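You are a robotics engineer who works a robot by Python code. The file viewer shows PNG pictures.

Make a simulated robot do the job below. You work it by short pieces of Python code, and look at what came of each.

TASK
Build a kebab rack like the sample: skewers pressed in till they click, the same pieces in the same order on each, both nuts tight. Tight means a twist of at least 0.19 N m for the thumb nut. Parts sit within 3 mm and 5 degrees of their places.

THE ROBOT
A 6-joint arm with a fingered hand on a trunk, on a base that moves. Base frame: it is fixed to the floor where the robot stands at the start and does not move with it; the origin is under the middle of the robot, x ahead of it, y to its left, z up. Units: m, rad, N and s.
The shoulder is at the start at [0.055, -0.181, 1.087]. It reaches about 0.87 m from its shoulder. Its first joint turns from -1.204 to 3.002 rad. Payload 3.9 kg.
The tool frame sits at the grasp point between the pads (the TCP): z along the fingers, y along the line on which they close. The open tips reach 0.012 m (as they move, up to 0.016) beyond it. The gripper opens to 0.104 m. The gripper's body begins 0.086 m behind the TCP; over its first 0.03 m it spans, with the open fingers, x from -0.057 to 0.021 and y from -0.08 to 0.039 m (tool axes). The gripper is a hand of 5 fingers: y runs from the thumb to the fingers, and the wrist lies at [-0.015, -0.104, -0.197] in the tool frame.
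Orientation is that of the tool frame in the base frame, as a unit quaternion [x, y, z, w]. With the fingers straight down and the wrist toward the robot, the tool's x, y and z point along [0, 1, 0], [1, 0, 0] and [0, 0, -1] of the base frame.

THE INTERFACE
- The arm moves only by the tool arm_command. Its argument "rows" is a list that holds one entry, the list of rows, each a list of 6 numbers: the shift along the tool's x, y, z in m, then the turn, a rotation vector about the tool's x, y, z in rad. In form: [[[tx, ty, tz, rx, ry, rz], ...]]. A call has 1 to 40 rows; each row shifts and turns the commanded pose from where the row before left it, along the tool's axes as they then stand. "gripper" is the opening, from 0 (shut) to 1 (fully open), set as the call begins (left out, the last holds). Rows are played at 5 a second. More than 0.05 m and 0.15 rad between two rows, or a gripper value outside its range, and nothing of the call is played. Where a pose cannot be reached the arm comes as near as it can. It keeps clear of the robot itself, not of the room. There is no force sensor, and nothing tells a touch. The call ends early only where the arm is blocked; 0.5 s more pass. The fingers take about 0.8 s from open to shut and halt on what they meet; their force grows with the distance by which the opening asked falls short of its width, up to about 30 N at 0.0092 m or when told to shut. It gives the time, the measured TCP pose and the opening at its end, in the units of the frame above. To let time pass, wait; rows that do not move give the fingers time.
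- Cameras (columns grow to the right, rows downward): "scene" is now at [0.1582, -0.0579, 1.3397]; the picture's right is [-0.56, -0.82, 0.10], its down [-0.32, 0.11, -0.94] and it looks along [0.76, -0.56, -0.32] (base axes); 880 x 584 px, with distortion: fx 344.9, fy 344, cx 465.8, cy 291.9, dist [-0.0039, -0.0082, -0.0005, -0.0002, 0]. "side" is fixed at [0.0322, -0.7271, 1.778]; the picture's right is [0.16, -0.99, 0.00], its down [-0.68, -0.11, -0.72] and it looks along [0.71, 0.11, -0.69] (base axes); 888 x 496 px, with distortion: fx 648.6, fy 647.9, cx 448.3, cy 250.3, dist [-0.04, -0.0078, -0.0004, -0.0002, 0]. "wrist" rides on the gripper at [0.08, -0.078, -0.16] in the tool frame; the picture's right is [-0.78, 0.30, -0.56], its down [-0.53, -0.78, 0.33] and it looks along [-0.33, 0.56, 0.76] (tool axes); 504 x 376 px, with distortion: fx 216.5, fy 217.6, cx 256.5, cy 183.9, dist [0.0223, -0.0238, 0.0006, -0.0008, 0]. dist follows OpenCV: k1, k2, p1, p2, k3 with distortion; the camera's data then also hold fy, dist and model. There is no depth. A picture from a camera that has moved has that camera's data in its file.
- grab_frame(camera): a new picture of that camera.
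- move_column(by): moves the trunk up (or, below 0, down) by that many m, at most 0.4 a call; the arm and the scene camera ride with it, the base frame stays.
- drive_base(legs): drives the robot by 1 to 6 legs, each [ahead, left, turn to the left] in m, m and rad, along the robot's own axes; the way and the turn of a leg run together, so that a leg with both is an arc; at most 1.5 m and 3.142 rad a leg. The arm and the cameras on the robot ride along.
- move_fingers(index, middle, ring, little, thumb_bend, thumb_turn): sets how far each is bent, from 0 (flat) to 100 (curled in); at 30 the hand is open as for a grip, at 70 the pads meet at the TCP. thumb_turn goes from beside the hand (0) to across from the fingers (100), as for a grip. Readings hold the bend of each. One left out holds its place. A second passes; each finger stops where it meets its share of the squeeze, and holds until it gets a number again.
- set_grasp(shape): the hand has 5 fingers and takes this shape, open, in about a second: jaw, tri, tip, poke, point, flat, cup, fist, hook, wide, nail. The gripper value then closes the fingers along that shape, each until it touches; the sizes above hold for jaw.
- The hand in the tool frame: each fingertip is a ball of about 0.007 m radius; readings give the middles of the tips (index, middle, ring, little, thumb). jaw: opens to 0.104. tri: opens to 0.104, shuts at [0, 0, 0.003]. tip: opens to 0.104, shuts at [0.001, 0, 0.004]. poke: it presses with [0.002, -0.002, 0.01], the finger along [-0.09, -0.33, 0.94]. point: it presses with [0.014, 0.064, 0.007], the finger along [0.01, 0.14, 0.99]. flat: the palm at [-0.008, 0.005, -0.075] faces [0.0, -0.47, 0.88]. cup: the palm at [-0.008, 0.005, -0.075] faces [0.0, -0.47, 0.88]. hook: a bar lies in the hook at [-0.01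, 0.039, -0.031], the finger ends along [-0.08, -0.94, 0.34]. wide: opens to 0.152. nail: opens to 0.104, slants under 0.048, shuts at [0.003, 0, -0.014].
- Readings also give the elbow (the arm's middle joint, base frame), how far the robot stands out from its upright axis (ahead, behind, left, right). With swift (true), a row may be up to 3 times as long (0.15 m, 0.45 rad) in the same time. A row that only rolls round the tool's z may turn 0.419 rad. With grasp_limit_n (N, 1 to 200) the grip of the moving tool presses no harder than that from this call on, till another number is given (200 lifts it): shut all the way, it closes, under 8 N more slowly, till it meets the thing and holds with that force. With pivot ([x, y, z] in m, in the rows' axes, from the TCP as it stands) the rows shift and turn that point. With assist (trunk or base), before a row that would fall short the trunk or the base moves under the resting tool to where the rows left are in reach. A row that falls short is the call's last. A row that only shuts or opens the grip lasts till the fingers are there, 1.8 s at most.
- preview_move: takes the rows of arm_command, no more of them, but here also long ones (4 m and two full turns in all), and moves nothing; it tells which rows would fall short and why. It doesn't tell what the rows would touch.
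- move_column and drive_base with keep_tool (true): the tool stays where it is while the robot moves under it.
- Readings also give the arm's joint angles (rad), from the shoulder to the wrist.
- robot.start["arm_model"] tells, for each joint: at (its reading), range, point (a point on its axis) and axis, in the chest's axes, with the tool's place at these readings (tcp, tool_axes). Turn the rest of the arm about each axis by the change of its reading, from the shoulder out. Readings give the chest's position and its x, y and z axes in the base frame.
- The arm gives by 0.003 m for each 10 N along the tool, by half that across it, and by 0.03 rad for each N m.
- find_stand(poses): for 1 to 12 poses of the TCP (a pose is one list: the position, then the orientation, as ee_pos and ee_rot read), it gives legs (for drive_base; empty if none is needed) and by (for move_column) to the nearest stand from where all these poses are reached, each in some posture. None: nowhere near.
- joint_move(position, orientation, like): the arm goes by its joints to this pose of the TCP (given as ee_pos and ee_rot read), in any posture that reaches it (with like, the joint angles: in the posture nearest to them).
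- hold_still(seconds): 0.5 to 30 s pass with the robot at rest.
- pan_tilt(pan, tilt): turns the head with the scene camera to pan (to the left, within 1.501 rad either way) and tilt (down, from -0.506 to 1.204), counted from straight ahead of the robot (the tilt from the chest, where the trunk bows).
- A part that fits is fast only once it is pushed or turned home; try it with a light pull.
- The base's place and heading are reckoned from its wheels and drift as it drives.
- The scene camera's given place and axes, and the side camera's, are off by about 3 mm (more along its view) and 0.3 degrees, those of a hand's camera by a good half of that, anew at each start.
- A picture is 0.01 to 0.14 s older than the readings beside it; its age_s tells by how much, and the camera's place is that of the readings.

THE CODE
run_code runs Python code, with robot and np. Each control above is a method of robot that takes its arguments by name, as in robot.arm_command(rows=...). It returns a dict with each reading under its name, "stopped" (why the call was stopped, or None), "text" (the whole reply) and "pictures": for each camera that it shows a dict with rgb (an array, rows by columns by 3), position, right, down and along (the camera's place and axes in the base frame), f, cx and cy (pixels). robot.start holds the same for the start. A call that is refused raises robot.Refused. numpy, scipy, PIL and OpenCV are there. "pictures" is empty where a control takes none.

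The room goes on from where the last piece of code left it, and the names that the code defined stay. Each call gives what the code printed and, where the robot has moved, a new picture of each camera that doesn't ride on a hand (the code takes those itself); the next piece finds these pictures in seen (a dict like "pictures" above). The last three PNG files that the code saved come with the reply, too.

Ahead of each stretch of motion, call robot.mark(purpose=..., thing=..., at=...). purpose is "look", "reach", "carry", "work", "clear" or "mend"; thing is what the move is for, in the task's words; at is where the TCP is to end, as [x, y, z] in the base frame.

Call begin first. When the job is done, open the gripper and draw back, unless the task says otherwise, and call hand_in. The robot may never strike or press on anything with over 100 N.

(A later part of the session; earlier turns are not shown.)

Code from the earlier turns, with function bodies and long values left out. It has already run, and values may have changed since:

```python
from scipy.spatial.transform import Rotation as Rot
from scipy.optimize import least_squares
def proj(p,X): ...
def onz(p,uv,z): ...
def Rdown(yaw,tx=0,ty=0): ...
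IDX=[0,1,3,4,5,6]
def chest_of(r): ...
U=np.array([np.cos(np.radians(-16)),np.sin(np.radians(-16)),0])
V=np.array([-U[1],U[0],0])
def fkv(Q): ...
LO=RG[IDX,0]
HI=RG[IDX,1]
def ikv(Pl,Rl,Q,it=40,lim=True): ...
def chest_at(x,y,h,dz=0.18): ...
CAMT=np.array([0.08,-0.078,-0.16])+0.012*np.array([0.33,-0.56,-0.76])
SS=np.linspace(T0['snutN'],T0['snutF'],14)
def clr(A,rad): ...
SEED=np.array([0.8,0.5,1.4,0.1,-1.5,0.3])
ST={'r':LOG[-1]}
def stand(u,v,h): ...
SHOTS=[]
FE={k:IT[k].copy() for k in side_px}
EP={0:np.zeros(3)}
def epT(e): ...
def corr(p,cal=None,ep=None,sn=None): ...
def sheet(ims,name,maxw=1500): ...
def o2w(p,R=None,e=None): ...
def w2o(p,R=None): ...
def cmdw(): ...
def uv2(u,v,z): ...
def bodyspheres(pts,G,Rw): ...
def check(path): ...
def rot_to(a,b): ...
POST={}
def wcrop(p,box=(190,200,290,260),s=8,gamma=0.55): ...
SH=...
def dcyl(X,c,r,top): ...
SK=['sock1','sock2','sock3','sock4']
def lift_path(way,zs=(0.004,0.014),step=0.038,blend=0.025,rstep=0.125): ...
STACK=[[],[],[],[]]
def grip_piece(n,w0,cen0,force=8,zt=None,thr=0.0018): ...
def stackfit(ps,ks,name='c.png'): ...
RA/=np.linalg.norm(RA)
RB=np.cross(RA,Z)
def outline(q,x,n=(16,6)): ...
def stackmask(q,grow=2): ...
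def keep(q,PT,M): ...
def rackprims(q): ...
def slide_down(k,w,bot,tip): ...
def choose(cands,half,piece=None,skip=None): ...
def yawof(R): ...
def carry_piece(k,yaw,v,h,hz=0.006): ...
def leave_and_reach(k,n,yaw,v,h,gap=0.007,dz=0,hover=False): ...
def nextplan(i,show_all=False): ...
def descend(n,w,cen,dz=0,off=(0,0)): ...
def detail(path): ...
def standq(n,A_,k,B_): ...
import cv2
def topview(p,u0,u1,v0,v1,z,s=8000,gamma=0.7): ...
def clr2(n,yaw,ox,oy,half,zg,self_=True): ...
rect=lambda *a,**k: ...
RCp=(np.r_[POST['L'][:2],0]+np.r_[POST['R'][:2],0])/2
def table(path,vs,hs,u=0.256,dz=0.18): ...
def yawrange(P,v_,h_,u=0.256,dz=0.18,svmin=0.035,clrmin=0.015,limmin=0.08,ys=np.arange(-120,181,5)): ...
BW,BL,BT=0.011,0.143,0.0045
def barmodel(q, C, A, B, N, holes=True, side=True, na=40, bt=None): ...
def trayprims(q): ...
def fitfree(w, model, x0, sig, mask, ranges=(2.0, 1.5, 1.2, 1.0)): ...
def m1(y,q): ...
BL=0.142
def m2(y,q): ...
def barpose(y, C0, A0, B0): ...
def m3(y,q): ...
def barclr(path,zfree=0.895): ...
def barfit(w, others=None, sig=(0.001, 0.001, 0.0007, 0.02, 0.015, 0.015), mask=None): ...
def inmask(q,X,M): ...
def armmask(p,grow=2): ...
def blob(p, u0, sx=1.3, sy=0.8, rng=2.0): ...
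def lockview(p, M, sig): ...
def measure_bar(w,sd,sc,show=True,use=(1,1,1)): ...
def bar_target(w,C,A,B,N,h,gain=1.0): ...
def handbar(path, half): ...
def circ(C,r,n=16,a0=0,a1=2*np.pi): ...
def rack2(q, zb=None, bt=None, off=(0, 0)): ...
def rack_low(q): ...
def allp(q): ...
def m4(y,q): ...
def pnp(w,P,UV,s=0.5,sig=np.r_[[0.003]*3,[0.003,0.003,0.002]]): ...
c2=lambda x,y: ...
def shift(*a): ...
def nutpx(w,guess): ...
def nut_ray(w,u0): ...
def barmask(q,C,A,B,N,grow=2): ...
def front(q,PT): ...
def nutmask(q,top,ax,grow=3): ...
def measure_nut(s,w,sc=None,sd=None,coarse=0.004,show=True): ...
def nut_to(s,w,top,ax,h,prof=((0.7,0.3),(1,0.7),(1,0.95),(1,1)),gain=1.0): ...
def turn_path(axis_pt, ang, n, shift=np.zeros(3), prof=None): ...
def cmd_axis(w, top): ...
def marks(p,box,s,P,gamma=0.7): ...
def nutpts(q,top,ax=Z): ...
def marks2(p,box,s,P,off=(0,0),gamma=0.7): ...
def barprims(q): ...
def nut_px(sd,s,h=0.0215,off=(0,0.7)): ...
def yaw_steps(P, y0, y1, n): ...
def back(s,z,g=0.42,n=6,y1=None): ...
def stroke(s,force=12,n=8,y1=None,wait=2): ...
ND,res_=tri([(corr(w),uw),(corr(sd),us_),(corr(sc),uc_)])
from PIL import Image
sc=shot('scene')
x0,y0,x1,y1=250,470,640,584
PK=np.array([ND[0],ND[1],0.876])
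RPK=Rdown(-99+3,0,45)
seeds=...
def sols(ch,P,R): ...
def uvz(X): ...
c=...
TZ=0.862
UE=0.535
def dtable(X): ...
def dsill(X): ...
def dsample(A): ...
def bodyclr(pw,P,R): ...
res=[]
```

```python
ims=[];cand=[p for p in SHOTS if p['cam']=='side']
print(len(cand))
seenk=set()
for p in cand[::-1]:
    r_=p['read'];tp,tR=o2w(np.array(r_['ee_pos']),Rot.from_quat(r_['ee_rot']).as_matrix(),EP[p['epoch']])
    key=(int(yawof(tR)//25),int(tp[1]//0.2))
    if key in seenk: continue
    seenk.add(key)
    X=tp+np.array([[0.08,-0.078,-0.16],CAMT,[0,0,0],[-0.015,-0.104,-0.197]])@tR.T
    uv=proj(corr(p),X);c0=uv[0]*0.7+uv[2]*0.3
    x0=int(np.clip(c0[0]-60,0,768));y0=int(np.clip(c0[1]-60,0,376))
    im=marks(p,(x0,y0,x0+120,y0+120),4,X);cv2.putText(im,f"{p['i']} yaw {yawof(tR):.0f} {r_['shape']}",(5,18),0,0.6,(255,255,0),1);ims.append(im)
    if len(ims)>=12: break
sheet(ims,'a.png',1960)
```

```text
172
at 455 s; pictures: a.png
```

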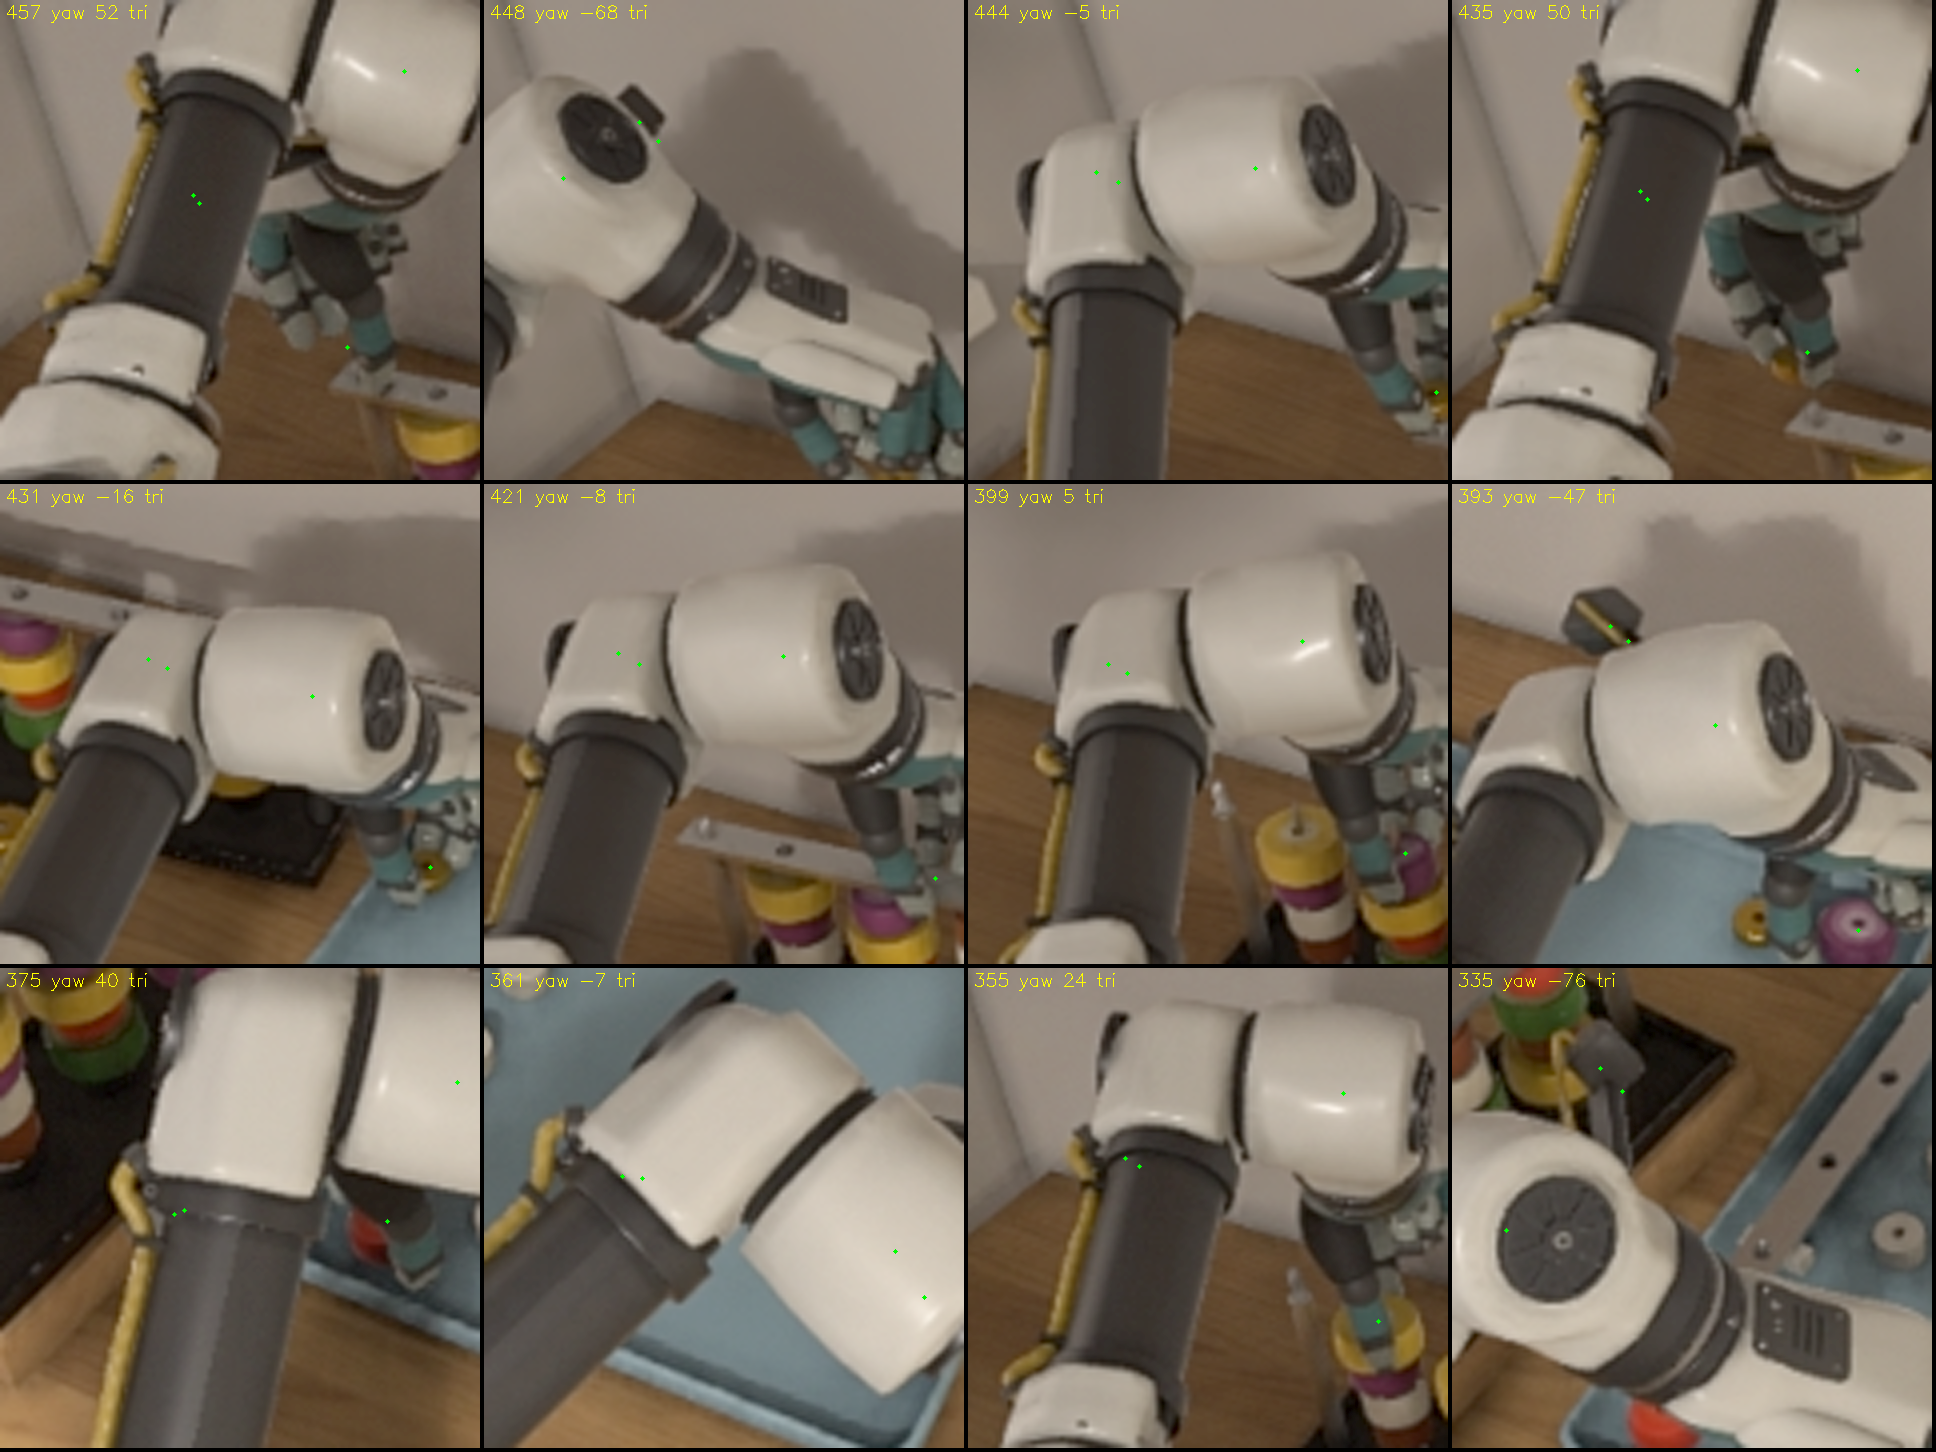

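```python
def Rrel(az,phi=71,dy=0.26):
    s=np.sqrt(1-dy*dy);d=np.array([s*np.sin(np.radians(phi)),dy,s*np.cos(np.radians(phi))])
    R=rot_to(d,np.array([0,0,-1.]));z=R[:,2];return Rot.from_euler('z',np.radians(az-16)-np.arctan2(z[1],z[0])).as_matrix()@R
CAMC=np.array([0.0856,-0.0875,-0.173])
res=[]
for (u_,v_,h_) in [(0.251,0.108,40)]:
  for dz in (0.18,):
    tg=stand(u_,v_,h_);ch=chest_at(tg[0],tg[1],np.degrees(tg[2]),dz)
    for uu in (0.7,0.8,0.9,1.0):
     for vv in (0.2,0.28,0.36):
      for az in (-20,0,20,40,60):
        P=uv2(uu,vv,0.884);R=Rrel(az)
        for Q,sv,m,pw in sols(ch,P,R):
            A,rad=bodyspheres(pw[None],P[None],R[None]);A=A[0]
            b=((dtable(A)-rad)[:-5].min(),(dsample(A)-rad).min(),(dsill(A)-rad).min())
            if min(b)>0.01 and sv>0.035 and m>0.1: res.append((uu,vv,az,Q.round(2),round(sv,3),round(m,2),np.round(b,3),uvz(pw[2]).round(2),uvz(pw[4]).round(2)))
for r_ in res: print(*r_)
```

```text
0.7 0.2 -20 [-0.35 -0.08  2.22  2.65  0.76  1.99] 0.075 0.22 [0.06  0.183 0.165] [ 0.29 -0.06  0.96] [0.5  0.17 0.99]
0.7 0.2 20 [-0.44  0.05  2.27  0.47 -0.73 -2.04] 0.072 0.24 [0.06  0.056 0.216] [ 0.3  -0.11  0.97] [0.57 0.05 0.99]
0.7 0.28 20 [-0.25 -0.26  2.15  0.34 -0.86 -2.23] 0.082 0.14 [0.06  0.135 0.136] [0.28 0.01 0.96] [0.57 0.13 0.99]
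0.7 0.28 20 [-0.24  0.24  1.95 -2.49  0.58  1.09] 0.048 0.38 [0.06  0.084 0.136] [ 0.39 -0.12  0.96] [0.57 0.13 0.99]
0.7 0.28 40 [-0.21  0.11  2.15  0.81 -0.98 -2.31] 0.07 0.36 [0.06  0.087 0.163] [ 0.37 -0.08  0.95] [0.63 0.09 0.99]
0.7 0.28 40 [-0.19  0.37  1.79 -1.87  0.72  0.5 ] 0.053 0.72 [0.041 0.033 0.163] [ 0.43 -0.14  0.97] [0.63 0.09 0.99]
0.7 0.36 20 [-0.09 -0.02  1.82 -2.63  0.65  0.97] 0.057 0.23 [0.06  0.133 0.056] [ 0.37 -0.02  0.94] [0.57 0.21 0.99]
0.7 0.36 40 [-0.04 -0.16  2.    0.62 -1.08 -2.41] 0.081 0.24 [0.06  0.168 0.083] [0.36 0.02 0.95] [0.63 0.17 0.99]
0.7 0.36 40 [-0.02  0.14  1.68 -2.11  0.82  0.53] 0.061 0.54 [0.031 0.075 0.083] [ 0.42 -0.05  0.95] [0.63 0.17 0.99]
0.7 0.36 60 [ 0.07  0.09  1.9   1.04 -1.26 -2.56] 0.082 0.45 [0.057 0.088 0.107] [ 0.44 -0.02  0.95] [0.7  0.16 0.99]
0.7 0.36 60 [ 0.1   0.23  1.5  -1.82  1.11  0.22] 0.082 0.63 [0.028 0.036 0.107] [ 0.47 -0.05  0.96] [0.7  0.16 0.99]
0.8 0.2 -20 [-0.09 -0.2   1.8  -0.71 -0.62 -1.03] 0.049 0.2 [0.06  0.171 0.165] [0.34 0.02 0.95] [0.6  0.17 0.99]
0.8 0.2 0 [-0.17 -0.01  1.99 -0.02 -0.65 -1.58] 0.081 0.39 [0.06  0.107 0.189] [ 0.36 -0.04  0.95] [0.63 0.1  0.99]
0.8 0.2 20 [-0.22  0.33  2.05  0.6  -0.67 -1.88] 0.07 0.46 [0.06  0.025 0.216] [ 0.42 -0.13  0.96] [0.67 0.05 0.99]
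0.8 0.28 -20 [ 0.04 -0.04  1.86  2.66  0.81  2.01] 0.079 0.21 [0.04  0.133 0.085] [0.4  0.01 0.95] [0.6  0.25 0.99]
0.8 0.28 0 [-0.01 -0.23  1.83 -0.16 -0.64 -1.67] 0.068 0.17 [0.06  0.187 0.109] [0.35 0.05 0.95] [0.63 0.18 0.99]
0.8 0.28 20 [-0.03  0.04  1.94  0.46 -0.8  -2.02] 0.08 0.44 [0.06  0.107 0.136] [ 0.4  -0.03  0.94] [0.67 0.13 0.99]
0.8 0.28 40 [ 0.01  0.33  1.89  1.03 -0.91 -2.32] 0.068 0.62 [0.056 0.015 0.163] [ 0.47 -0.09  0.96] [0.73 0.09 0.99]
0.8 0.36 20 [ 0.13 -0.16  1.76  0.31 -0.8  -2.09] 0.082 0.24 [0.06  0.167 0.056] [0.4  0.06 0.95] [0.67 0.21 0.99]
0.8 0.36 20 [ 0.14  0.16  1.54 -2.42  0.61  0.93] 0.049 0.44 [0.033 0.06  0.056] [ 0.47 -0.02  0.95] [0.67 0.21 0.99]
0.8 0.36 40 [ 0.18  0.08  1.74  0.83 -1.   -2.37] 0.078 0.48 [0.053 0.084 0.083] [0.46 0.01 0.96] [0.73 0.17 0.99]
0.8 0.36 40 [ 0.2   0.25  1.37 -1.91  0.82  0.39] 0.062 0.65 [0.035 0.024 0.083] [ 0.5  -0.03  0.97] [0.73 0.17 0.99]
0.8 0.36 60 [ 0.32  0.25  1.56  1.23 -1.24 -2.66] 0.081 0.34 [0.056 0.02  0.107] [ 0.53 -0.01  0.98] [0.8  0.16 0.99]
0.9 0.2 -20 [ 0.14  0.02  1.56 -0.56 -0.63 -0.96] 0.053 0.42 [0.032 0.107 0.165] [0.44 0.02 0.95] [0.7  0.17 0.99]
0.9 0.2 0 [ 0.05  0.2   1.73  0.13 -0.62 -1.52] 0.073 0.6 [0.041 0.052 0.189] [ 0.46 -0.05  0.95] [0.73 0.1  0.99]
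0.9 0.28 -20 [ 0.29 -0.12  1.33 -0.78 -0.59 -0.84] 0.045 0.28 [0.041 0.14  0.085] [0.45 0.08 0.97] [0.7  0.25 0.99]
0.9 0.28 0 [ 0.21  0.    1.56 -0.02 -0.61 -1.57] 0.066 0.4 [0.044 0.106 0.109] [0.45 0.04 0.96] [0.73 0.18 0.99]
0.9 0.28 20 [ 0.2   0.22  1.65  0.67 -0.74 -2.06] 0.07 0.63 [0.049 0.036 0.136] [ 0.5  -0.02  0.96] [0.77 0.13 0.99]
0.9 0.36 0 [ 0.37 -0.14  1.31 -0.22 -0.53 -1.5 ] 0.05 0.26 [0.058 0.146 0.029] [0.46 0.1  0.98] [0.73 0.26 0.99]
0.9 0.36 20 [ 0.36  0.04  1.46  0.51 -0.73 -2.1 ] 0.072 0.44 [0.059 0.088 0.056] [0.5  0.06 0.97] [0.77 0.21 0.99]
0.9 0.36 20 [ 0.38  0.24  1.15 -2.12  0.56  0.64] 0.043 0.64 [0.05  0.023 0.056] [0.54 0.01 0.99] [0.77 0.21 0.99]
0.9 0.36 40 [ 0.44  0.22  1.36  1.05 -0.96 -2.51] 0.07 0.49 [0.06  0.028 0.083] [0.55 0.02 0.99] [0.83 0.17 0.99]
0.9 0.36 60 [ 0.74  0.33  0.47 -1.65  1.24 -0.26] 0.042 0.43 [0.06  0.043 0.107] [0.63 0.04 1.06] [0.9  0.16 0.99]
1.0 0.2 -20 [ 0.39  0.15  1.19 -0.45 -0.51 -0.93] 0.043 0.55 [0.051 0.049 0.165] [0.53 0.03 0.98] [0.8  0.17 0.99]
1.0 0.28 0 [ 0.48  0.14  1.19  0.2  -0.5  -1.67] 0.055 0.54 [0.06  0.058 0.109] [0.54 0.05 1.  ] [0.83 0.18 0.99]
1.0 0.28 40 [ 0.7   0.43  0.86  1.39 -1.03 -2.86] 0.043 0.14 [0.06  0.017 0.163] [0.63 0.01 1.06] [0.93 0.09 0.99]
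1.0 0.36 0 [ 0.67  0.01  0.87 -0.01 -0.37 -1.57] 0.037 0.41 [0.06  0.117 0.029] [0.56 0.12 1.03] [0.83 0.26 0.99]
1.0 0.36 20 [ 0.68  0.16  0.97  0.82 -0.64 -2.36] 0.052 0.57 [0.06  0.072 0.056] [0.59 0.08 1.04] [0.87 0.21 0.99]
1.0 0.36 20 [ 0.72  0.25  0.53 -1.68  0.53  0.08] 0.036 0.5 [0.06  0.059 0.056] [0.61 0.06 1.05] [0.87 0.21 0.99]
at 455 s; pictures: none, as the robot has not moved
```

```python
def support_views(n,pt,hs,name,k=6,s=8,half=36):
    out=[]
    for p in SHOTS:
        if p['cam']=='wrist' or p['read'].get('shape') not in('tri','tip'): continue
        r_=p['read'];tp,tR=o2w(np.array(r_['ee_pos']),Rot.from_quat(r_['ee_rot']).as_matrix(),EP.get(p['epoch'],EP[max(EP)]))
        q=corr(p);X=tp+tR@pt;v=(X-q['position'])@tR;dist=np.linalg.norm(v);v/=dist
        uv=proj(q,X)[0];H,W=p['rgb'].shape[:2]
        if not(half<uv[0]<W-half and half<uv[1]<H-half): continue
        out.append((abs(v@n)+0.02*dist/p['f']*600,p['i'],v,tp,tR,uv,dist))
    out.sort(key=lambda t:t[0]);ims=[]
    for sc_,i,v,tp,tR,uv,dist in out[:k]:
        p=SHOTS[i];t=np.cross(n,v);t/=np.linalg.norm(t)
        P=[tp+tR@(pt+n*(h-pt@n)+t*a) for h in hs for a in np.linspace(-0.05,0.05,21)]+[tp+tR@np.array(f) for f in p['read']['fingertips']]
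        x0,y0=int(uv[0]-half),int(uv[1]-half);im=marks2(p,(x0,y0,x0+2*half,y0+2*half),s,P,off=(0,0.5) if p['cam']=='side' else (0,0))
        cv2.putText(im,f"{i} {p['cam']} vn {v@n:.3f} {dist/p['f']*1e3:.1f}mm/px",(5,18),0,0.6,(255,255,0),1);ims.append(im)
    sheet(ims,name,1800)
th=np.radians(44);support_views(np.array([-np.sin(th),0,np.cos(th)]),np.array([-0.046,0.02,-0.04]),[0.012],'a.png',k=9)
```

```text
Traceback (most recent call last):
  File "code268", line 17, in <module>
    th=np.radians(44);support_views(np.array([-np.sin(th),0,np.cos(th)]),np.array([-0.046,0.02,-0.04]),[0.012],'a.png',k=9)
                      ~~~~~~~~~~~~~^^^^^^^^^^^^^^^^^^^^^^^^^^^^^^^^^^^^^^^^^^^^^^^^^^^^^^^^^^^^^^^^^^^^^^^^^^^^^^^^^^^^^^^^
  File "code268", line 4, in support_views
    if p['cam']=='wrist' or p['read'].get('shape') not in('tri','tip'): continue
                            ~^^^^^^^^
KeyError: 'read'
at 455 s; pictures: none, as the robot has not moved
```

```python
def support_views(n,pt,hs,name,k=6,s=8,half=36):
    out=[]
    for p in SHOTS:
        if 'read' not in p or p['cam']=='wrist' or p['read'].get('shape') not in('tri','tip'): continue
        r_=p['read'];tp,tR=o2w(np.array(r_['ee_pos']),Rot.from_quat(r_['ee_rot']).as_matrix(),EP.get(p['epoch'],EP[max(EP)]))
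        q=corr(p);X=tp+tR@pt;v=(X-q['position'])@tR;dist=np.linalg.norm(v);v/=dist
        uv=proj(q,X)[0];H,W=p['rgb'].shape[:2]
        if not(half<uv[0]<W-half and half<uv[1]<H-half): continue
        out.append((abs(v@n)+0.02*dist/p['f']*600,p['i'],v,tp,tR,uv,dist))
    out.sort(key=lambda t:t[0]);ims=[]
    for sc_,i,v,tp,tR,uv,dist in out[:k]:
        p=SHOTS[i];t=np.cross(n,v);t/=np.linalg.norm(t)
        P=[tp+tR@(pt+n*(h-pt@n)+t*a) for h in hs for a in np.linspace(-0.05,0.05,21)]+[tp+tR@np.array(f) for f in p['read']['fingertips']]
        x0,y0=int(uv[0]-half),int(uv[1]-half);im=marks(p,(x0,y0,x0+2*half,y0+2*half),s,P)
        cv2.putText(im,f"{i} {p['cam']} vn {v@n:.3f} {dist/p['f']*1e3:.1f}mm/px",(5,18),0,0.6,(255,255,0),1);ims.append(im)
    sheet(ims,name,1800)
th=np.radians(44);support_views(np.array([-np.sin(th),0,np.cos(th)]),np.array([-0.046,0.02,-0.04]),[0.012],'a.png',k=9)
```

```text
at 455 s; pictures: a.png
```

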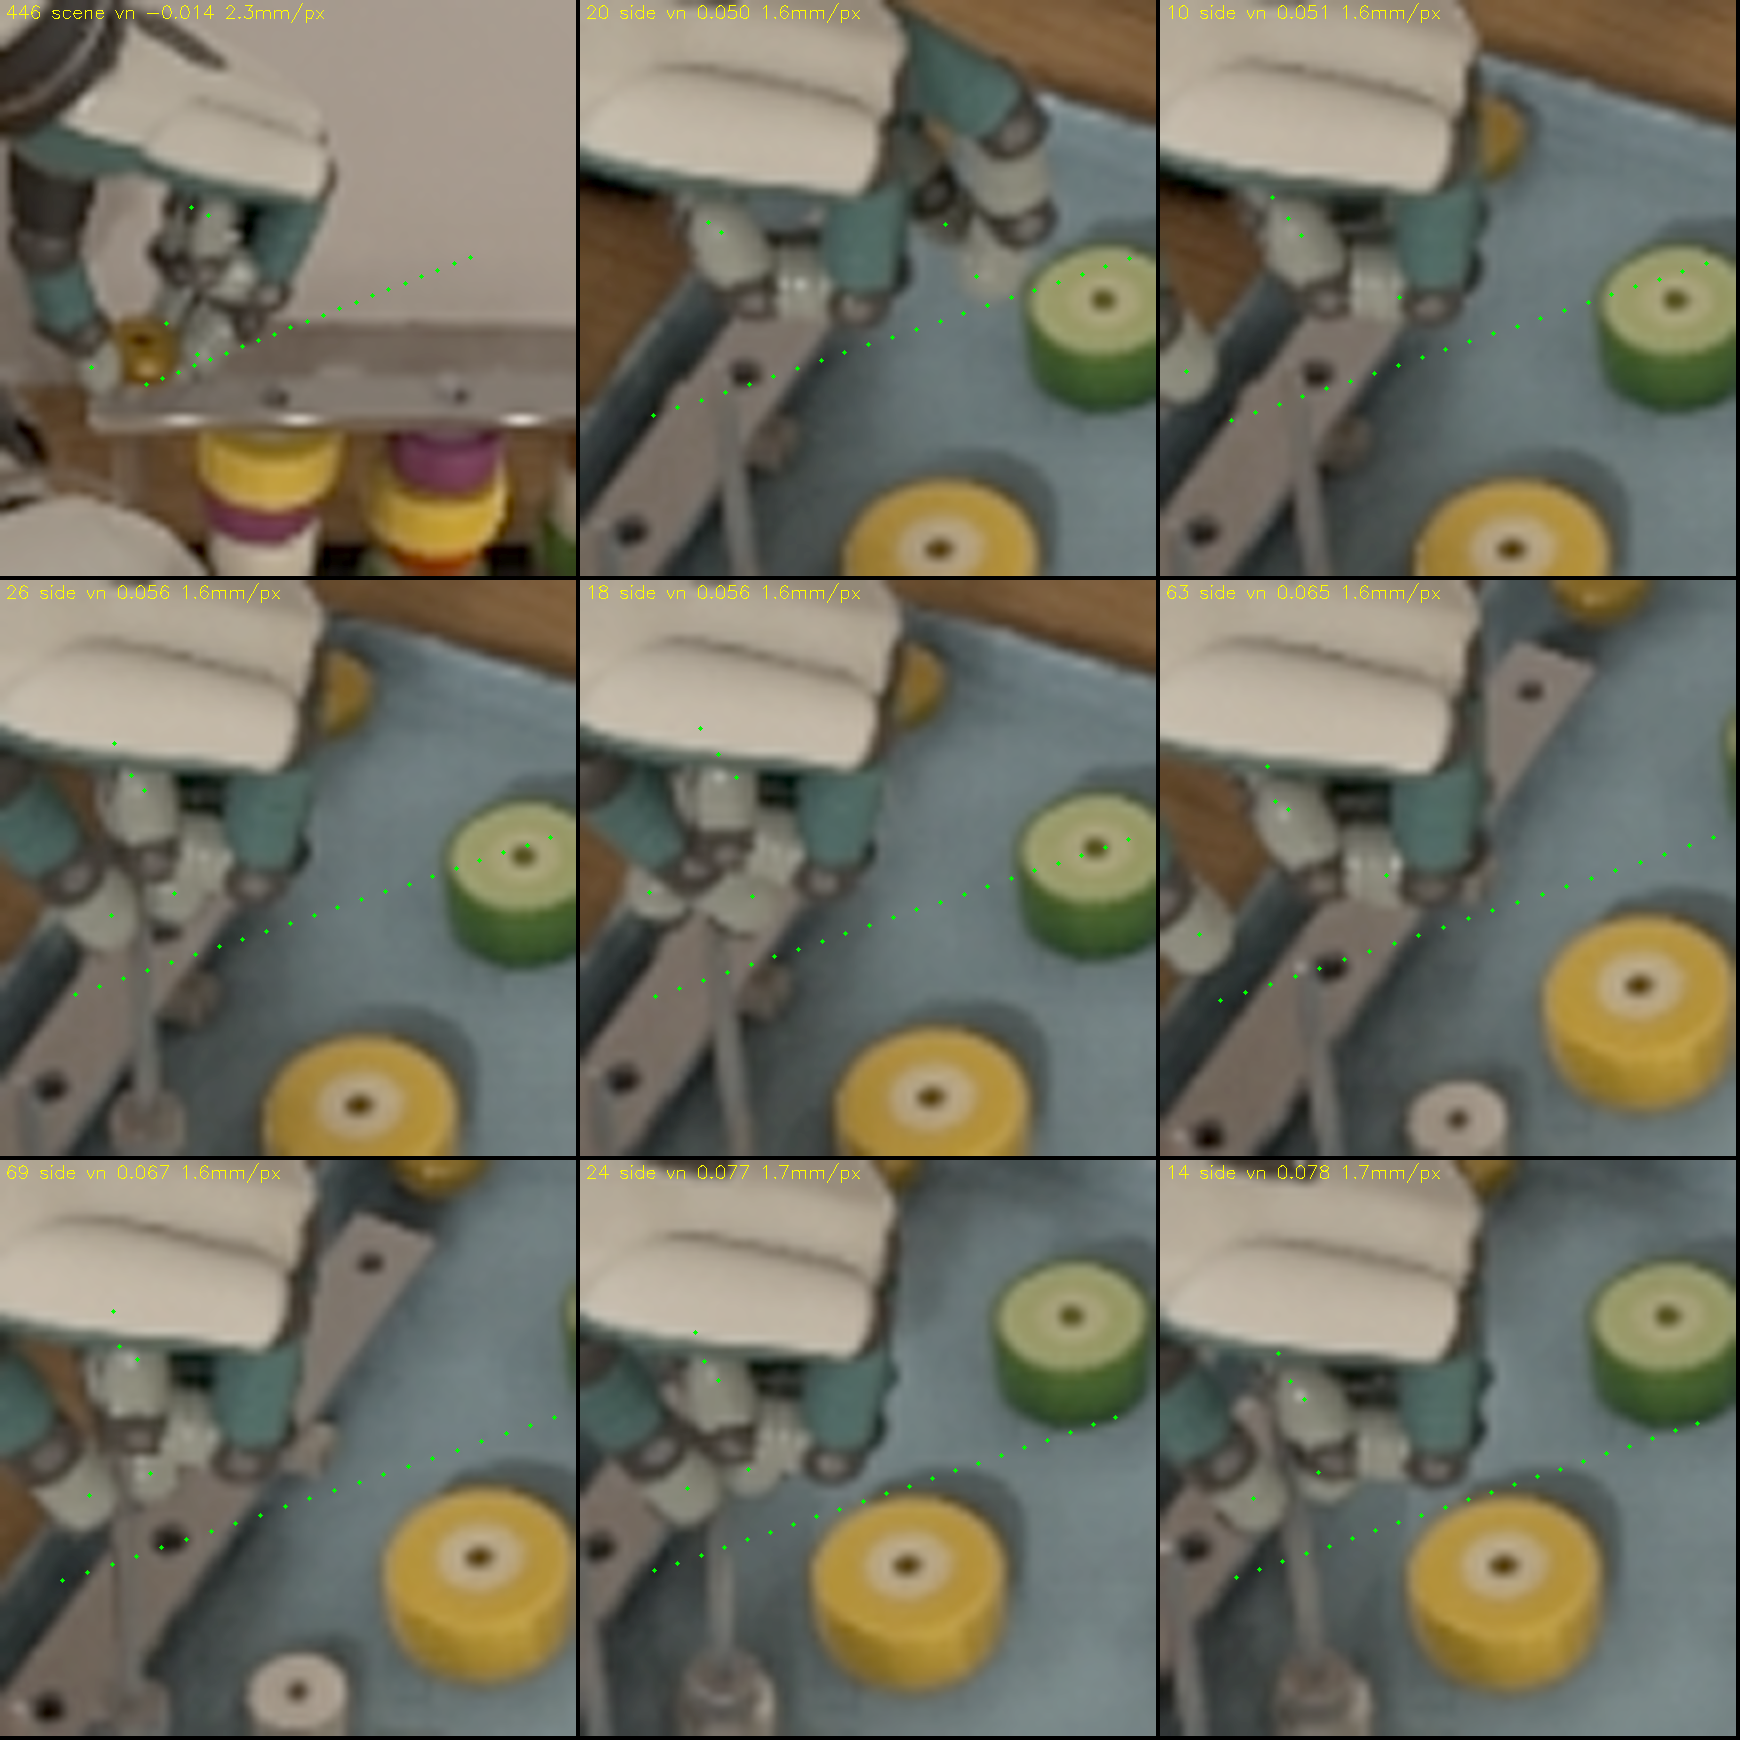

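```python
def ab(a,b,z): return np.array([RCp[0],RCp[1],0])+a*np.r_[RA[:2],0]+b*np.r_[RB[:2],0]+np.array([0,0,z])
def toab(X): d=np.array(X)[...,:2]-RCp[:2];return np.stack([d@RA[:2],d@RB[:2],np.array(X)[...,2]],-1)
print(RCp,RA,RB,toab(ND),np.degrees(np.arctan2(RB[1],RB[0])))
def seqik(path,ch=None,Q0=None):
    ch=ch or chest_of(ST['r']);Q=np.array(ST['r']['joint angles'])[IDX] if Q0 is None else Q0;out=[]
    for p,R in path:
        q,e,pts,sv=ikv(((p-ch[0])@ch[1])[None],(ch[1].T@R)[None],Q[None],25);pw=o2w_pts(pts[0]@ch[1].T+ch[0])
        out.append((q[0],e[0],sv[0],np.minimum(q[0]-LO,HI-q[0]).min(),np.abs(q[0]-Q).max(),pw));Q=q[0]
    return out
def o2w_pts(X): Rz,t=epT(EP[max(EP)]);return X@Rz.T+t
HP=np.array([[-0.041,0.025,-0.042,.009],[-0.027,0.025,-0.034,.009],[-0.010,0.025,-0.030,.009],[-0.037,-0.002,-0.048,.008],[-0.025,-0.002,-0.04,.008],[-0.043,0.025,-0.075,.012],[-0.043,-0.02,-0.10,.014],[0.010,0.04,-0.035,.009],[0.010,0.03,-0.068,.012],[0.010,-0.02,-0.10,.014],[0,-0.045,-0.02,.009],[0,-0.05,-0.05,.012],[0,-0.05,-0.08,.016],[*CAMC,.02],[0.04,-0.075,-0.155,.012]])
def drack(X):
    D=[dcyl(X,POST[s_],0.007,0.973) for s_ in 'LR']+[dcyl(X,POST[s_],0.003,0.988) for s_ in 'LR'];A=toab(X)
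    D.append(np.hypot(np.hypot(np.maximum(np.abs(A[:,0])-BL,0),np.maximum(np.abs(A[:,1])-BW,0)),np.maximum(np.abs(A[:,2]-0.973)-0.003,0)))
    for k in range(4):
        z=0.888;D.append(dcyl(X,FE[SK[k]],0.0105,z));r_=np.linalg.norm(X[:,:2]-FE[SK[k]][:2],axis=1)
        for s_ in STACK[k]:
            D.append(np.hypot(np.maximum(r_-SH[s_][0],0),np.maximum(np.abs(X[:,2]-z-0.0096)-0.0096,0)));z+=0.0192
    return np.min(D,0)
def report(path,half=0.025,Q0=None,verbose=True):
    S=seqik(path,None,Q0);rows=[]
    for (p,R),(q,e,sv,m,dq,pw) in zip(path,S):
        p,R=o2w(p,R);A,rad=bodyspheres(pw[None],p[None],R[None]);A=A[0]
        H=np.vstack([HP,[[0.003,half,0.004,.0072],[0,-half,0.002,.0082],[0.007,half+0.011,-0.013,.008]]]);X=p+H[:,:3]@R.T
        rows.append([e*1e3,sv*1e3,m,dq,(dtable(A)-rad)[:-5].min()*1e3,(dsample(A)-rad).min()*1e3,(dsill(A)-rad).min()*1e3,(dtable(X)-H[:,3]).min()*1e3,min((drack(X)-H[:,3]).min(),(drack(A)-rad)[:-5].min())*1e3])
        if verbose: print(uvz(p).round(3),q.round(2),np.round(rows[-1],2))
    rows=np.array(rows);print('n',len(path),'err',rows[:,0].max().round(2),'sv',rows[:,1].min().round(0),'lim',rows[:,2].min().round(2),'dq',rows[:,3].max().round(2),'arm-table/sample/sill/hand-table/rack',rows[:,4:].min(0).round(1))
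    return rows,S
np.set_printoptions(linewidth=200,suppress=True)
YP=-99.2+3;RPK=Rdown(YP,0,45)
BALL=np.array([0.0015,0,0.003])
PK=np.array([ND[0],ND[1],0.8732])-0.001*np.r_[RB[:2],0]-RPK@BALL
PRE=PK-0.05*RPK[:,2]
way=[(ab(0.125,-0.03,1.035),Rdown(40)),(ab(0.11,-0.075,1.02),Rdown(-25,0,12)),(ab(0.10,-0.075,0.96),Rdown(-75,0,35)),(PRE,RPK)]
path=lift_path(way,zs=(0.005,0.018),rstep=0.135)
_=report(path,0.03);print(check(path))
```

```text
[ 1.0023 -0.2779  0.    ] [0.1595 0.9872 0.    ] [ 0.9872 -0.1595  0.    ] [ 0.097  -0.0179  0.8781] -9.175448489448858
[1.023 0.135 1.003] [ 1.03  0.57  0.83  0.79 -1.47 -0.83] [  0.    39.98   0.54   0.05 234.45  95.61 264.55 130.    17.6 ]
[1.023 0.135 1.016] [ 1.05  0.57  0.84  0.79 -1.5  -0.81] [  0.    41.1    0.51   0.03 238.23  99.05 264.55 143.    28.01]
[1.015 0.133 1.022] [ 0.96  0.59  1.    0.8  -1.51 -0.69] [  0.    52.59   0.5    0.16 218.9   76.08 267.46 148.38  30.17]
[1.001 0.131 1.031] [ 0.84  0.62  1.22  0.79 -1.52 -0.47] [  0.    66.33   0.48   0.22 194.87  45.84 273.35 157.84  37.23]
[0.992 0.128 1.034] [ 0.76  0.64  1.35  0.76 -1.5  -0.28] [  0.    72.34   0.5    0.19 180.28  27.04 281.   160.8   39.64]
[0.987 0.126 1.032] [ 0.7   0.65  1.43  0.71 -1.48 -0.11] [  0.    75.33   0.53   0.17 169.56  14.59 289.   159.12  37.74]
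[0.982 0.123 1.03 ] [ 0.65  0.65  1.5   0.65 -1.46  0.06] [  0.    77.02   0.54   0.17 160.25   3.68 297.14 157.19  36.31]
[0.977 0.121 1.028] [ 0.6   0.65  1.55  0.59 -1.46  0.22] [  0.    77.75   0.55   0.16 151.91  -5.34 292.3  155.35  35.58]
[0.972 0.119 1.027] [ 0.56  0.64  1.6   0.51 -1.47  0.37] [  0.    77.89   0.54   0.15 144.24 -15.22 284.47 153.62  35.81]
[0.967 0.116 1.025] [ 0.54  0.62  1.64  0.43 -1.49  0.52] [  0.    77.78   0.52   0.14 137.05 -24.51 277.41 151.98  37.23]
[0.962 0.114 1.023] [ 0.52  0.6   1.67  0.35 -1.52  0.65] [  0.    77.68   0.48   0.14 130.3  -33.26 271.29 150.45  39.93]
[0.957 0.112 1.022] [ 0.5   0.58  1.69  0.27 -1.56  0.78] [  0.    77.75   0.44   0.13 124.04 -40.89 266.26 149.01  43.9 ]
[0.953 0.109 1.018] [ 0.49  0.55  1.7   0.18 -1.59  0.9 ] [  0.    78.56   0.41   0.12 117.74 -46.91 262.89 145.62  44.07]
[0.953 0.108 1.01 ] [ 0.45  0.53  1.72  0.11 -1.57  1.03] [  0.    80.25   0.44   0.14 108.37 -55.93 264.11 137.66  40.24]
[0.953 0.107 1.002] [ 0.42  0.5   1.73  0.02 -1.54  1.17] [  0.    83.     0.47   0.13  99.35 -53.59 265.38 128.92  36.31]
[0.953 0.105 0.994] [ 0.39  0.46  1.72 -0.07 -1.52  1.3 ] [  0.    86.36   0.49   0.13  91.   -43.09 266.82 120.38  31.41]
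[0.953 0.104 0.985] [ 0.37  0.42  1.7  -0.16 -1.5   1.43] [  0.    90.08   0.5    0.13  83.56 -31.49 262.81 112.07  27.32]
[0.953 0.102 0.977] [ 0.36  0.39  1.68 -0.25 -1.49  1.56] [  0.    93.77   0.51   0.13  77.25 -19.73 254.65 103.98  25.5 ]
[0.954 0.101 0.969] [ 0.36  0.35  1.65 -0.34 -1.48  1.69] [  0.    97.     0.52   0.13  72.23  -8.21 245.88  96.09  26.49]
[0.955 0.1   0.959] [ 0.36  0.31  1.6  -0.42 -1.47  1.83] [  0.    99.56   0.53   0.14  68.69   2.74 236.67  86.99  28.69]
[0.959 0.099 0.944] [ 0.37  0.27  1.51 -0.54 -1.44  1.99] [  0.   100.8    0.57   0.15  65.8   16.76 223.77  72.13  28.01]
[0.965 0.098 0.928] [ 0.39  0.23  1.39 -0.65 -1.4   2.16] [  0.    98.83   0.6    0.17  65.87  28.9  211.02  55.76  30.24]
[0.97  0.097 0.915] [ 0.41  0.2   1.3  -0.73 -1.39  2.29] [  0.    95.69   0.6    0.14  67.91  37.03 201.79  43.63  30.73]
[0.972 0.097 0.91 ] [ 0.43  0.19  1.25 -0.76 -1.38  2.36] [  0.    93.74   0.59   0.07  68.72  40.65 197.6   38.    30.29]
n 24 err 0.0 sv 40.0 lim 0.41 dq 0.22 arm-table/sample/sill/hand-table/rack [ 65.8 -55.9 197.6  38.   17.6]
{'err': 0.0, 'sv': 0.04, 'clr': -0.056, 'lim': 0.41, 'dq': 0.22}
at 455 s; pictures: none, as the robot has not moved
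```

```python
from scipy.interpolate import CubicSpline
def world_chest():
    ch=chest_of(ST['r']);Rz,t=epT(EP[max(EP)]);return Rz@ch[0]+t,Rz@ch[1]
def ikw(P,R,Q0,ch=None):
    ch=ch or world_chest();q,e,pts,sv=ikv(((P-ch[0])@ch[1])[None],(ch[1].T@R)[None],np.array(Q0,float)[None],60);assert e[0]<5e-4,e;return q[0]
def fkw(Q,ch):
    p,R,pts,axs=fkv(Q);J=np.concatenate([np.cross(axs,p[:,None]-pts),0.2*axs],2)
    return p@ch[1].T+ch[0],ch[1]@R,pts@ch[1].T+ch[0],np.linalg.svd(J,compute_uv=False)[:,-1]
def clears(Q,ch,half):
    P,R,pw,sv=fkw(Q,ch);A,rad=bodyspheres(pw,P,R);n=len(Q)
    H=np.vstack([HP,[[0.003,half,0.004,.0072],[0,-half,0.002,.0082],[0.007,half+0.011,-0.013,.008]]]);X=P[:,None]+np.einsum('nij,kj->nki',R,H[:,:3])
    shelf=np.hypot(np.maximum(0.98-A@U,0),np.maximum(1.33-A[...,2],0))-rad
    C=np.c_[(dtable(A)-rad)[:,:-5].min(1),(dsample(A)-rad).min(1),np.minimum(np.minimum(dsill(A),1.175-A@U)-rad,shelf).min(1),(dtable(X)-H[:,3]).min(1),np.minimum((drack(X.reshape(-1,3)).reshape(n,-1)-H[:,3]).min(1),(drack(A.reshape(-1,3)).reshape(n,-1)-rad)[:,:-5].min(1))]
    return P,R,sv,C
def jpath(Q0,Q1,half=0.03,marg=(0.03,0.035,0.04,0.035,0.025),nk=3,step=0.04,rstep=0.135,init=None,ch=None,ease=(True,True),svmin=0.04):
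    ch=ch or world_chest();ts=np.linspace(0,1,nk+2);tt=np.linspace(0,1,41);K0=Q0+(Q1-Q0)*ts[1:-1,None]
    _,_,sv0,C0=clears(np.array([Q0,Q1]),ch,half)
    M=np.minimum(np.array(marg)[None],np.minimum(C0[0]+0.25*tt[:,None],C0[1]+0.25*(1-tt[:,None])));svm=min(svmin,sv0.min())
    def curve(x,tt): return CubicSpline(ts,np.vstack([Q0,K0+x.reshape(nk,6),Q1]),bc_type='natural')(tt)
    def f(x):
        Q=curve(x,tt);P,R,sv,C=clears(Q,ch,half)
        dr=Rot.from_matrix(R[1:]@R[:-1].transpose(0,2,1)).as_rotvec()
        return np.r_[(np.diff(P,axis=0)/0.022).ravel(),(dr/rstep).ravel(),(np.diff(Q,axis=0)/0.35).ravel(),(np.maximum(M-C,0)*300).ravel(),np.maximum(svm-sv,0)*300,(np.maximum(0.12-np.minimum(Q-LO,HI-Q),0)*30).ravel()]
    best=None
    for x0 in ([np.zeros(nk*6)]+([] if init is None else [np.array(i_).ravel() for i_ in init])):
        r=least_squares(f,x0,max_nfev=60)
        if best is None or r.cost<best.cost: best=r
    t2=np.linspace(0,1,201);Q=curve(best.x,t2);P,R,sv,C=clears(Q,ch,half)
    seg=np.maximum(np.maximum(np.linalg.norm(np.diff(P,axis=0),axis=1)/step,Rot.from_matrix(R[1:]@R[:-1].transpose(0,2,1)).magnitude()/rstep),np.abs(np.diff(Q,axis=0)).max(1)/0.22);S=np.r_[0,np.cumsum(seg)]
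    w=list(np.ones(max(1,int(np.ceil(S[-1]-0.4*ease[0]-0.4*ease[1])))));w=np.array(([0.45] if ease[0] else [])+w+([0.35] if ease[1] else []))
    s=np.cumsum(w)/w.sum()*S[-1];Pn,Rn,_,_=fkw(curve(best.x,np.interp(s,S,t2)),ch)
    return [w2o(a,b) for a,b in zip(Pn,Rn)]
Qn=np.array(ST['r']['joint angles'])[IDX]
cp,cR=cmdw();Q0=ikw(cp+[0,0,0.018],cR,Qn);QPRE=ikw(PRE,RPK,[0.43,0.19,1.25,-0.76,-1.38,2.36])
path=[w2o(cp+[0,0,z],cR) for z in (0.005,0.018)]+jpath(Q0,QPRE,0.03,ease=(False,True))
_=report(path,0.03);print(check(path))
```

```text
[1.023 0.135 1.003] [ 1.03  0.57  0.83  0.79 -1.47 -0.83] [  0.    39.98   0.54   0.05 234.45  95.61 264.55 130.    17.6 ]
[1.023 0.135 1.016] [ 1.05  0.57  0.84  0.79 -1.5  -0.81] [  0.    41.1    0.51   0.03 238.23  99.05 264.55 143.    28.01]
[1.005 0.131 1.015] [ 1.    0.58  0.92  0.8  -1.56 -0.65] [  0.    46.13   0.45   0.16 227.79  86.39 270.41 140.85  24.08]
[0.988 0.127 1.014] [ 0.96  0.6   1.    0.82 -1.62 -0.49] [  0.    50.51   0.39   0.16 218.12  74.43 276.91 138.44  27.09]
[0.971 0.123 1.013] [ 0.91  0.61  1.06  0.83 -1.68 -0.34] [  0.    53.98   0.33   0.16 209.55  63.6  284.42 135.49  32.63]
[0.955 0.117 1.011] [ 0.88  0.62  1.12  0.84 -1.73 -0.19] [  0.    56.37   0.28   0.15 202.35  54.04 293.25 131.85  40.37]
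[0.942 0.111 1.009] [ 0.84  0.63  1.16  0.85 -1.78 -0.05] [  0.    57.63   0.23   0.14 196.73  46.09 303.65 127.43  43.51]
[0.931 0.104 1.005] [ 0.82  0.65  1.19  0.86 -1.82  0.08] [  0.    57.82   0.19   0.13 192.8   40.2  315.79 122.18  42.86]
[0.924 0.096 1.001] [ 0.8   0.66  1.19  0.86 -1.85  0.2 ] [  0.    57.02   0.16   0.12 190.65  36.49 320.87 116.06  44.44]
[0.92  0.086 0.996] [ 0.78  0.67  1.18  0.87 -1.87  0.31] [  0.    55.34   0.14   0.11 190.22  34.93 325.89 109.07  46.98]
[0.918 0.076 0.99 ] [ 0.78  0.69  1.15  0.87 -1.88  0.41] [  0.    53.05   0.13   0.1  191.03  35.01 333.67 101.36  40.44]
[0.919 0.065 0.983] [ 0.78  0.7   1.12  0.86 -1.89  0.5 ] [  0.    50.38   0.12   0.09 192.53  36.12 343.43  93.05  35.32]
[0.92  0.055 0.976] [ 0.78  0.71  1.07  0.85 -1.89  0.59] [  0.    47.55   0.12   0.09 194.26  37.68 354.24  84.15  33.34]
[0.923 0.045 0.967] [ 0.78  0.71  1.03  0.82 -1.89  0.68] [  0.    44.82   0.12   0.09 195.75  39.16 364.96  74.69  26.9 ]
[0.925 0.036 0.958] [ 0.79  0.71  0.98  0.78 -1.89  0.77] [  0.    42.5    0.12   0.09 196.52  40.04 374.09  64.79  23.48]
[0.928 0.03  0.949] [ 0.79  0.7   0.95  0.73 -1.89  0.86] [  0.    41.05   0.12   0.09 196.03  39.9  379.74  54.89  24.06]
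[0.931 0.027 0.94 ] [ 0.8   0.68  0.93  0.65 -1.89  0.96] [  0.    41.03   0.12   0.1  191.48  38.55 379.8   45.98  25.5 ]
[0.934 0.028 0.932] [ 0.8   0.65  0.92  0.55 -1.89  1.06] [  0.    42.77   0.12   0.1  188.28  36.49 372.4   39.31  25.23]
[0.937 0.032 0.927] [ 0.8   0.61  0.94  0.44 -1.89  1.16] [  0.    46.08   0.11   0.11 184.02  34.81 352.31  35.47  25.81]
[0.942 0.038 0.924] [ 0.8   0.56  0.96  0.32 -1.9   1.26] [  0.    50.67   0.11   0.12 177.52  34.36 329.54  34.56  27.15]
[0.946 0.045 0.924] [ 0.79  0.52  0.98  0.2  -1.89  1.36] [  0.    56.22   0.11   0.12 170.35  34.88 306.    36.27  26.82]
[0.951 0.053 0.925] [ 0.78  0.47  1.02  0.08 -1.89  1.46] [  0.    62.4    0.12   0.12 162.67  35.83 283.08  39.98  25.76]
[0.956 0.06  0.927] [ 0.76  0.43  1.05 -0.03 -1.87  1.55] [  0.    68.87   0.13   0.12 154.49  35.97 261.8   44.86  24.37]
[0.96  0.067 0.929] [ 0.74  0.38  1.08 -0.15 -1.85  1.65] [  0.    75.29   0.16   0.11 145.71  36.42 242.94  49.85  24.9 ]
[0.964 0.073 0.931] [ 0.71  0.35  1.11 -0.25 -1.82  1.75] [  0.    81.31   0.19   0.11 136.07  36.53 227.21  53.64  25.74]
[0.968 0.077 0.931] [ 0.68  0.31  1.14 -0.35 -1.77  1.85] [  0.    86.69   0.24   0.1  125.4   36.05 214.79  55.49  24.98]
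[0.972 0.081 0.929] [ 0.63  0.28  1.17 -0.45 -1.7   1.96] [  0.    91.23   0.3    0.11 113.64  35.28 205.63  55.21  24.81]
[0.974 0.084 0.925] [ 0.58  0.25  1.19 -0.54 -1.62  2.07] [  0.    94.57   0.38   0.11 100.91  34.95 199.72  52.73  25.44]
[0.975 0.088 0.919] [ 0.52  0.23  1.22 -0.63 -1.53  2.19] [  0.    96.07   0.48   0.12  87.52  36.01 196.99  47.24  27.51]
[0.973 0.094 0.912] [ 0.45  0.2   1.24 -0.73 -1.42  2.31] [  0.    94.88   0.58   0.13  74.08  38.89 197.06  40.4   30.49]
[0.972 0.097 0.91 ] [ 0.43  0.19  1.25 -0.76 -1.38  2.36] [  0.    93.74   0.59   0.05  68.72  40.65 197.6   38.    30.29]
n 31 err 0.0 sv 40.0 lim 0.11 dq 0.16 arm-table/sample/sill/hand-table/rack [ 68.7  34.4 197.   34.6  17.6]
{'err': 0.0, 'sv': 0.04, 'clr': 0.031, 'lim': 0.11, 'dq': 0.16}
at 455 s; pictures: none, as the robot has not moved
```

```python
i1=np.array([[0.0,-0.2,0.1,-0.3,0,0],[0.1,-0.3,0.1,-0.4,0,0],[0.1,-0.2,0.05,-0.2,0,0]])
path=[w2o(cp+[0,0,z],cR) for z in (0.005,0.018)]+jpath(Q0,QPRE,0.03,ease=(False,True),init=[i1,2*i1],marg=(0.03,0.03,0.04,0.035,0.022),svmin=0.05)
_=report(path,0.03);print(check(path))
for vm,um,zm in [(0.2,0.98,1.04),(0.24,0.98,1.04),(0.2,1.0,1.03)]:
    way=[(uv2(1.015,0.17,1.04),Rdown(30)),(uv2(um,vm,zm),Rdown(-30,0,8)),(uv2(0.965,0.15,0.98),Rdown(-75,0,35)),(PRE,RPK)]
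    p2=lift_path(way,zs=(0.005,0.018),rstep=0.135);_=report(p2,0.03,verbose=False)
```

```text
[1.023 0.135 1.003] [ 1.03  0.57  0.83  0.79 -1.47 -0.83] [  0.    39.98   0.54   0.05 234.45  95.61 264.55 130.    17.6 ]
[1.023 0.135 1.016] [ 1.05  0.57  0.84  0.79 -1.5  -0.81] [  0.    41.1    0.51   0.03 238.23  99.05 264.55 143.    28.01]
[1.022 0.139 1.012] [ 1.    0.55  0.92  0.69 -1.48 -0.66] [  0.    48.89   0.53   0.16 224.74  89.39 260.62 137.    26.35]
[1.021 0.143 1.008] [ 0.96  0.52  0.99  0.59 -1.46 -0.5 ] [  0.    56.93   0.54   0.16 211.21  80.16 257.28 132.91  23.57]
[1.019 0.149 1.006] [ 0.92  0.49  1.06  0.49 -1.45 -0.35] [  0.    65.05   0.56   0.15 197.78  71.66 254.51 130.18  22.58]
[1.017 0.154 1.004] [ 0.88  0.45  1.12  0.38 -1.43 -0.2 ] [  0.    73.07   0.57   0.15 184.59  64.84 250.48 128.25  24.57]
[1.013 0.16  1.001] [ 0.84  0.42  1.18  0.27 -1.42 -0.05] [  0.    80.78   0.58   0.15 171.71  58.16 230.01 126.59  25.56]
[1.008 0.165 0.999] [ 0.8   0.38  1.23  0.15 -1.41  0.09] [  0.    87.87   0.59   0.14 159.23  52.95 210.84 124.73  26.01]
[1.002 0.17  0.995] [ 0.77  0.34  1.27  0.02 -1.41  0.24] [  0.    93.87   0.6    0.14 147.27  50.83 192.95 122.48  26.14]
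[0.995 0.174 0.992] [ 0.73  0.29  1.3  -0.11 -1.4   0.37] [  0.    98.25   0.6    0.14 136.08  51.88 176.8  118.06  26.01]
[0.987 0.176 0.989] [ 0.7   0.25  1.32 -0.24 -1.4   0.51] [  0.   100.84   0.6    0.14 125.82  55.65 162.82 113.45  25.33]
[0.979 0.178 0.986] [ 0.67  0.21  1.34 -0.36 -1.4   0.65] [  0.   101.99   0.6    0.14 116.64  61.23 151.45 108.98  23.89]
[0.971 0.179 0.982] [ 0.64  0.17  1.35 -0.48 -1.41  0.79] [  0.   102.25   0.57   0.14 108.62  67.38 143.22 104.6   22.45]
[0.964 0.178 0.979] [ 0.62  0.14  1.35 -0.58 -1.41  0.93] [  0.   102.08   0.54   0.14 101.79  72.62 138.93 100.07  21.95]
[0.959 0.175 0.975] [ 0.59  0.12  1.35 -0.66 -1.41  1.08] [  0.   101.71   0.52   0.15  96.08  75.82 139.12  95.07  21.87]
[0.957 0.17  0.97 ] [ 0.57  0.11  1.35 -0.71 -1.42  1.23] [  0.   101.24   0.51   0.15  91.26  76.73 143.5   89.41  22.26]
[0.956 0.163 0.963] [ 0.55  0.11  1.34 -0.75 -1.42  1.38] [  0.   100.65   0.51   0.15  87.13  75.42 147.96  83.06  22.83]
[0.957 0.155 0.956] [ 0.53  0.11  1.33 -0.78 -1.42  1.53] [  0.    99.93   0.52   0.15  83.52  72.24 151.98  76.17  24.83]
[0.959 0.146 0.948] [ 0.51  0.12  1.31 -0.79 -1.42  1.69] [  0.    99.06   0.52   0.15  80.29  67.71 157.88  68.94  26.5 ]
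[0.961 0.137 0.94 ] [ 0.49  0.14  1.3  -0.79 -1.42  1.84] [  0.    98.03   0.54   0.16  77.33  62.26 165.25  61.61  22.6 ]
[0.965 0.126 0.931] [ 0.47  0.15  1.28 -0.79 -1.41  2.  ] [  0.    96.87   0.55   0.16  74.66  56.13 173.87  54.29  22.57]
[0.968 0.114 0.922] [ 0.45  0.17  1.27 -0.78 -1.4   2.15] [  0.    95.59   0.57   0.15  72.28  49.6  183.49  47.13  24.11]
[0.971 0.101 0.913] [ 0.43  0.19  1.25 -0.76 -1.39  2.31] [  0.    94.23   0.59   0.15  70.18  42.95 193.85  40.29  28.31]
[0.972 0.097 0.91 ] [ 0.43  0.19  1.25 -0.76 -1.38  2.36] [  0.    93.74   0.59   0.05  68.72  40.65 197.6   38.    30.29]
n 24 err 0.0 sv 40.0 lim 0.51 dq 0.16 arm-table/sample/sill/hand-table/rack [ 68.7  40.7 138.9  38.   17.6]
{'err': 0.0, 'sv': 0.04, 'clr': 0.031, 'lim': 0.51, 'dq': 0.16}
n 24 err 0.0 sv 40.0 lim 0.43 dq 0.19 arm-table/sample/sill/hand-table/rack [ 68.7  40.7 157.6  38.   17.6]
n 24 err 0.0 sv 40.0 lim 0.47 dq 0.19 arm-table/sample/sill/hand-table/rack [ 68.7  40.7 120.   38.   17.6]
n 24 err 0.0 sv 40.0 lim 0.5 dq 0.19 arm-table/sample/sill/hand-table/rack [ 68.7  40.7 157.6  38.   14.9]
at 455 s; pictures: none, as the robot has not moved
```

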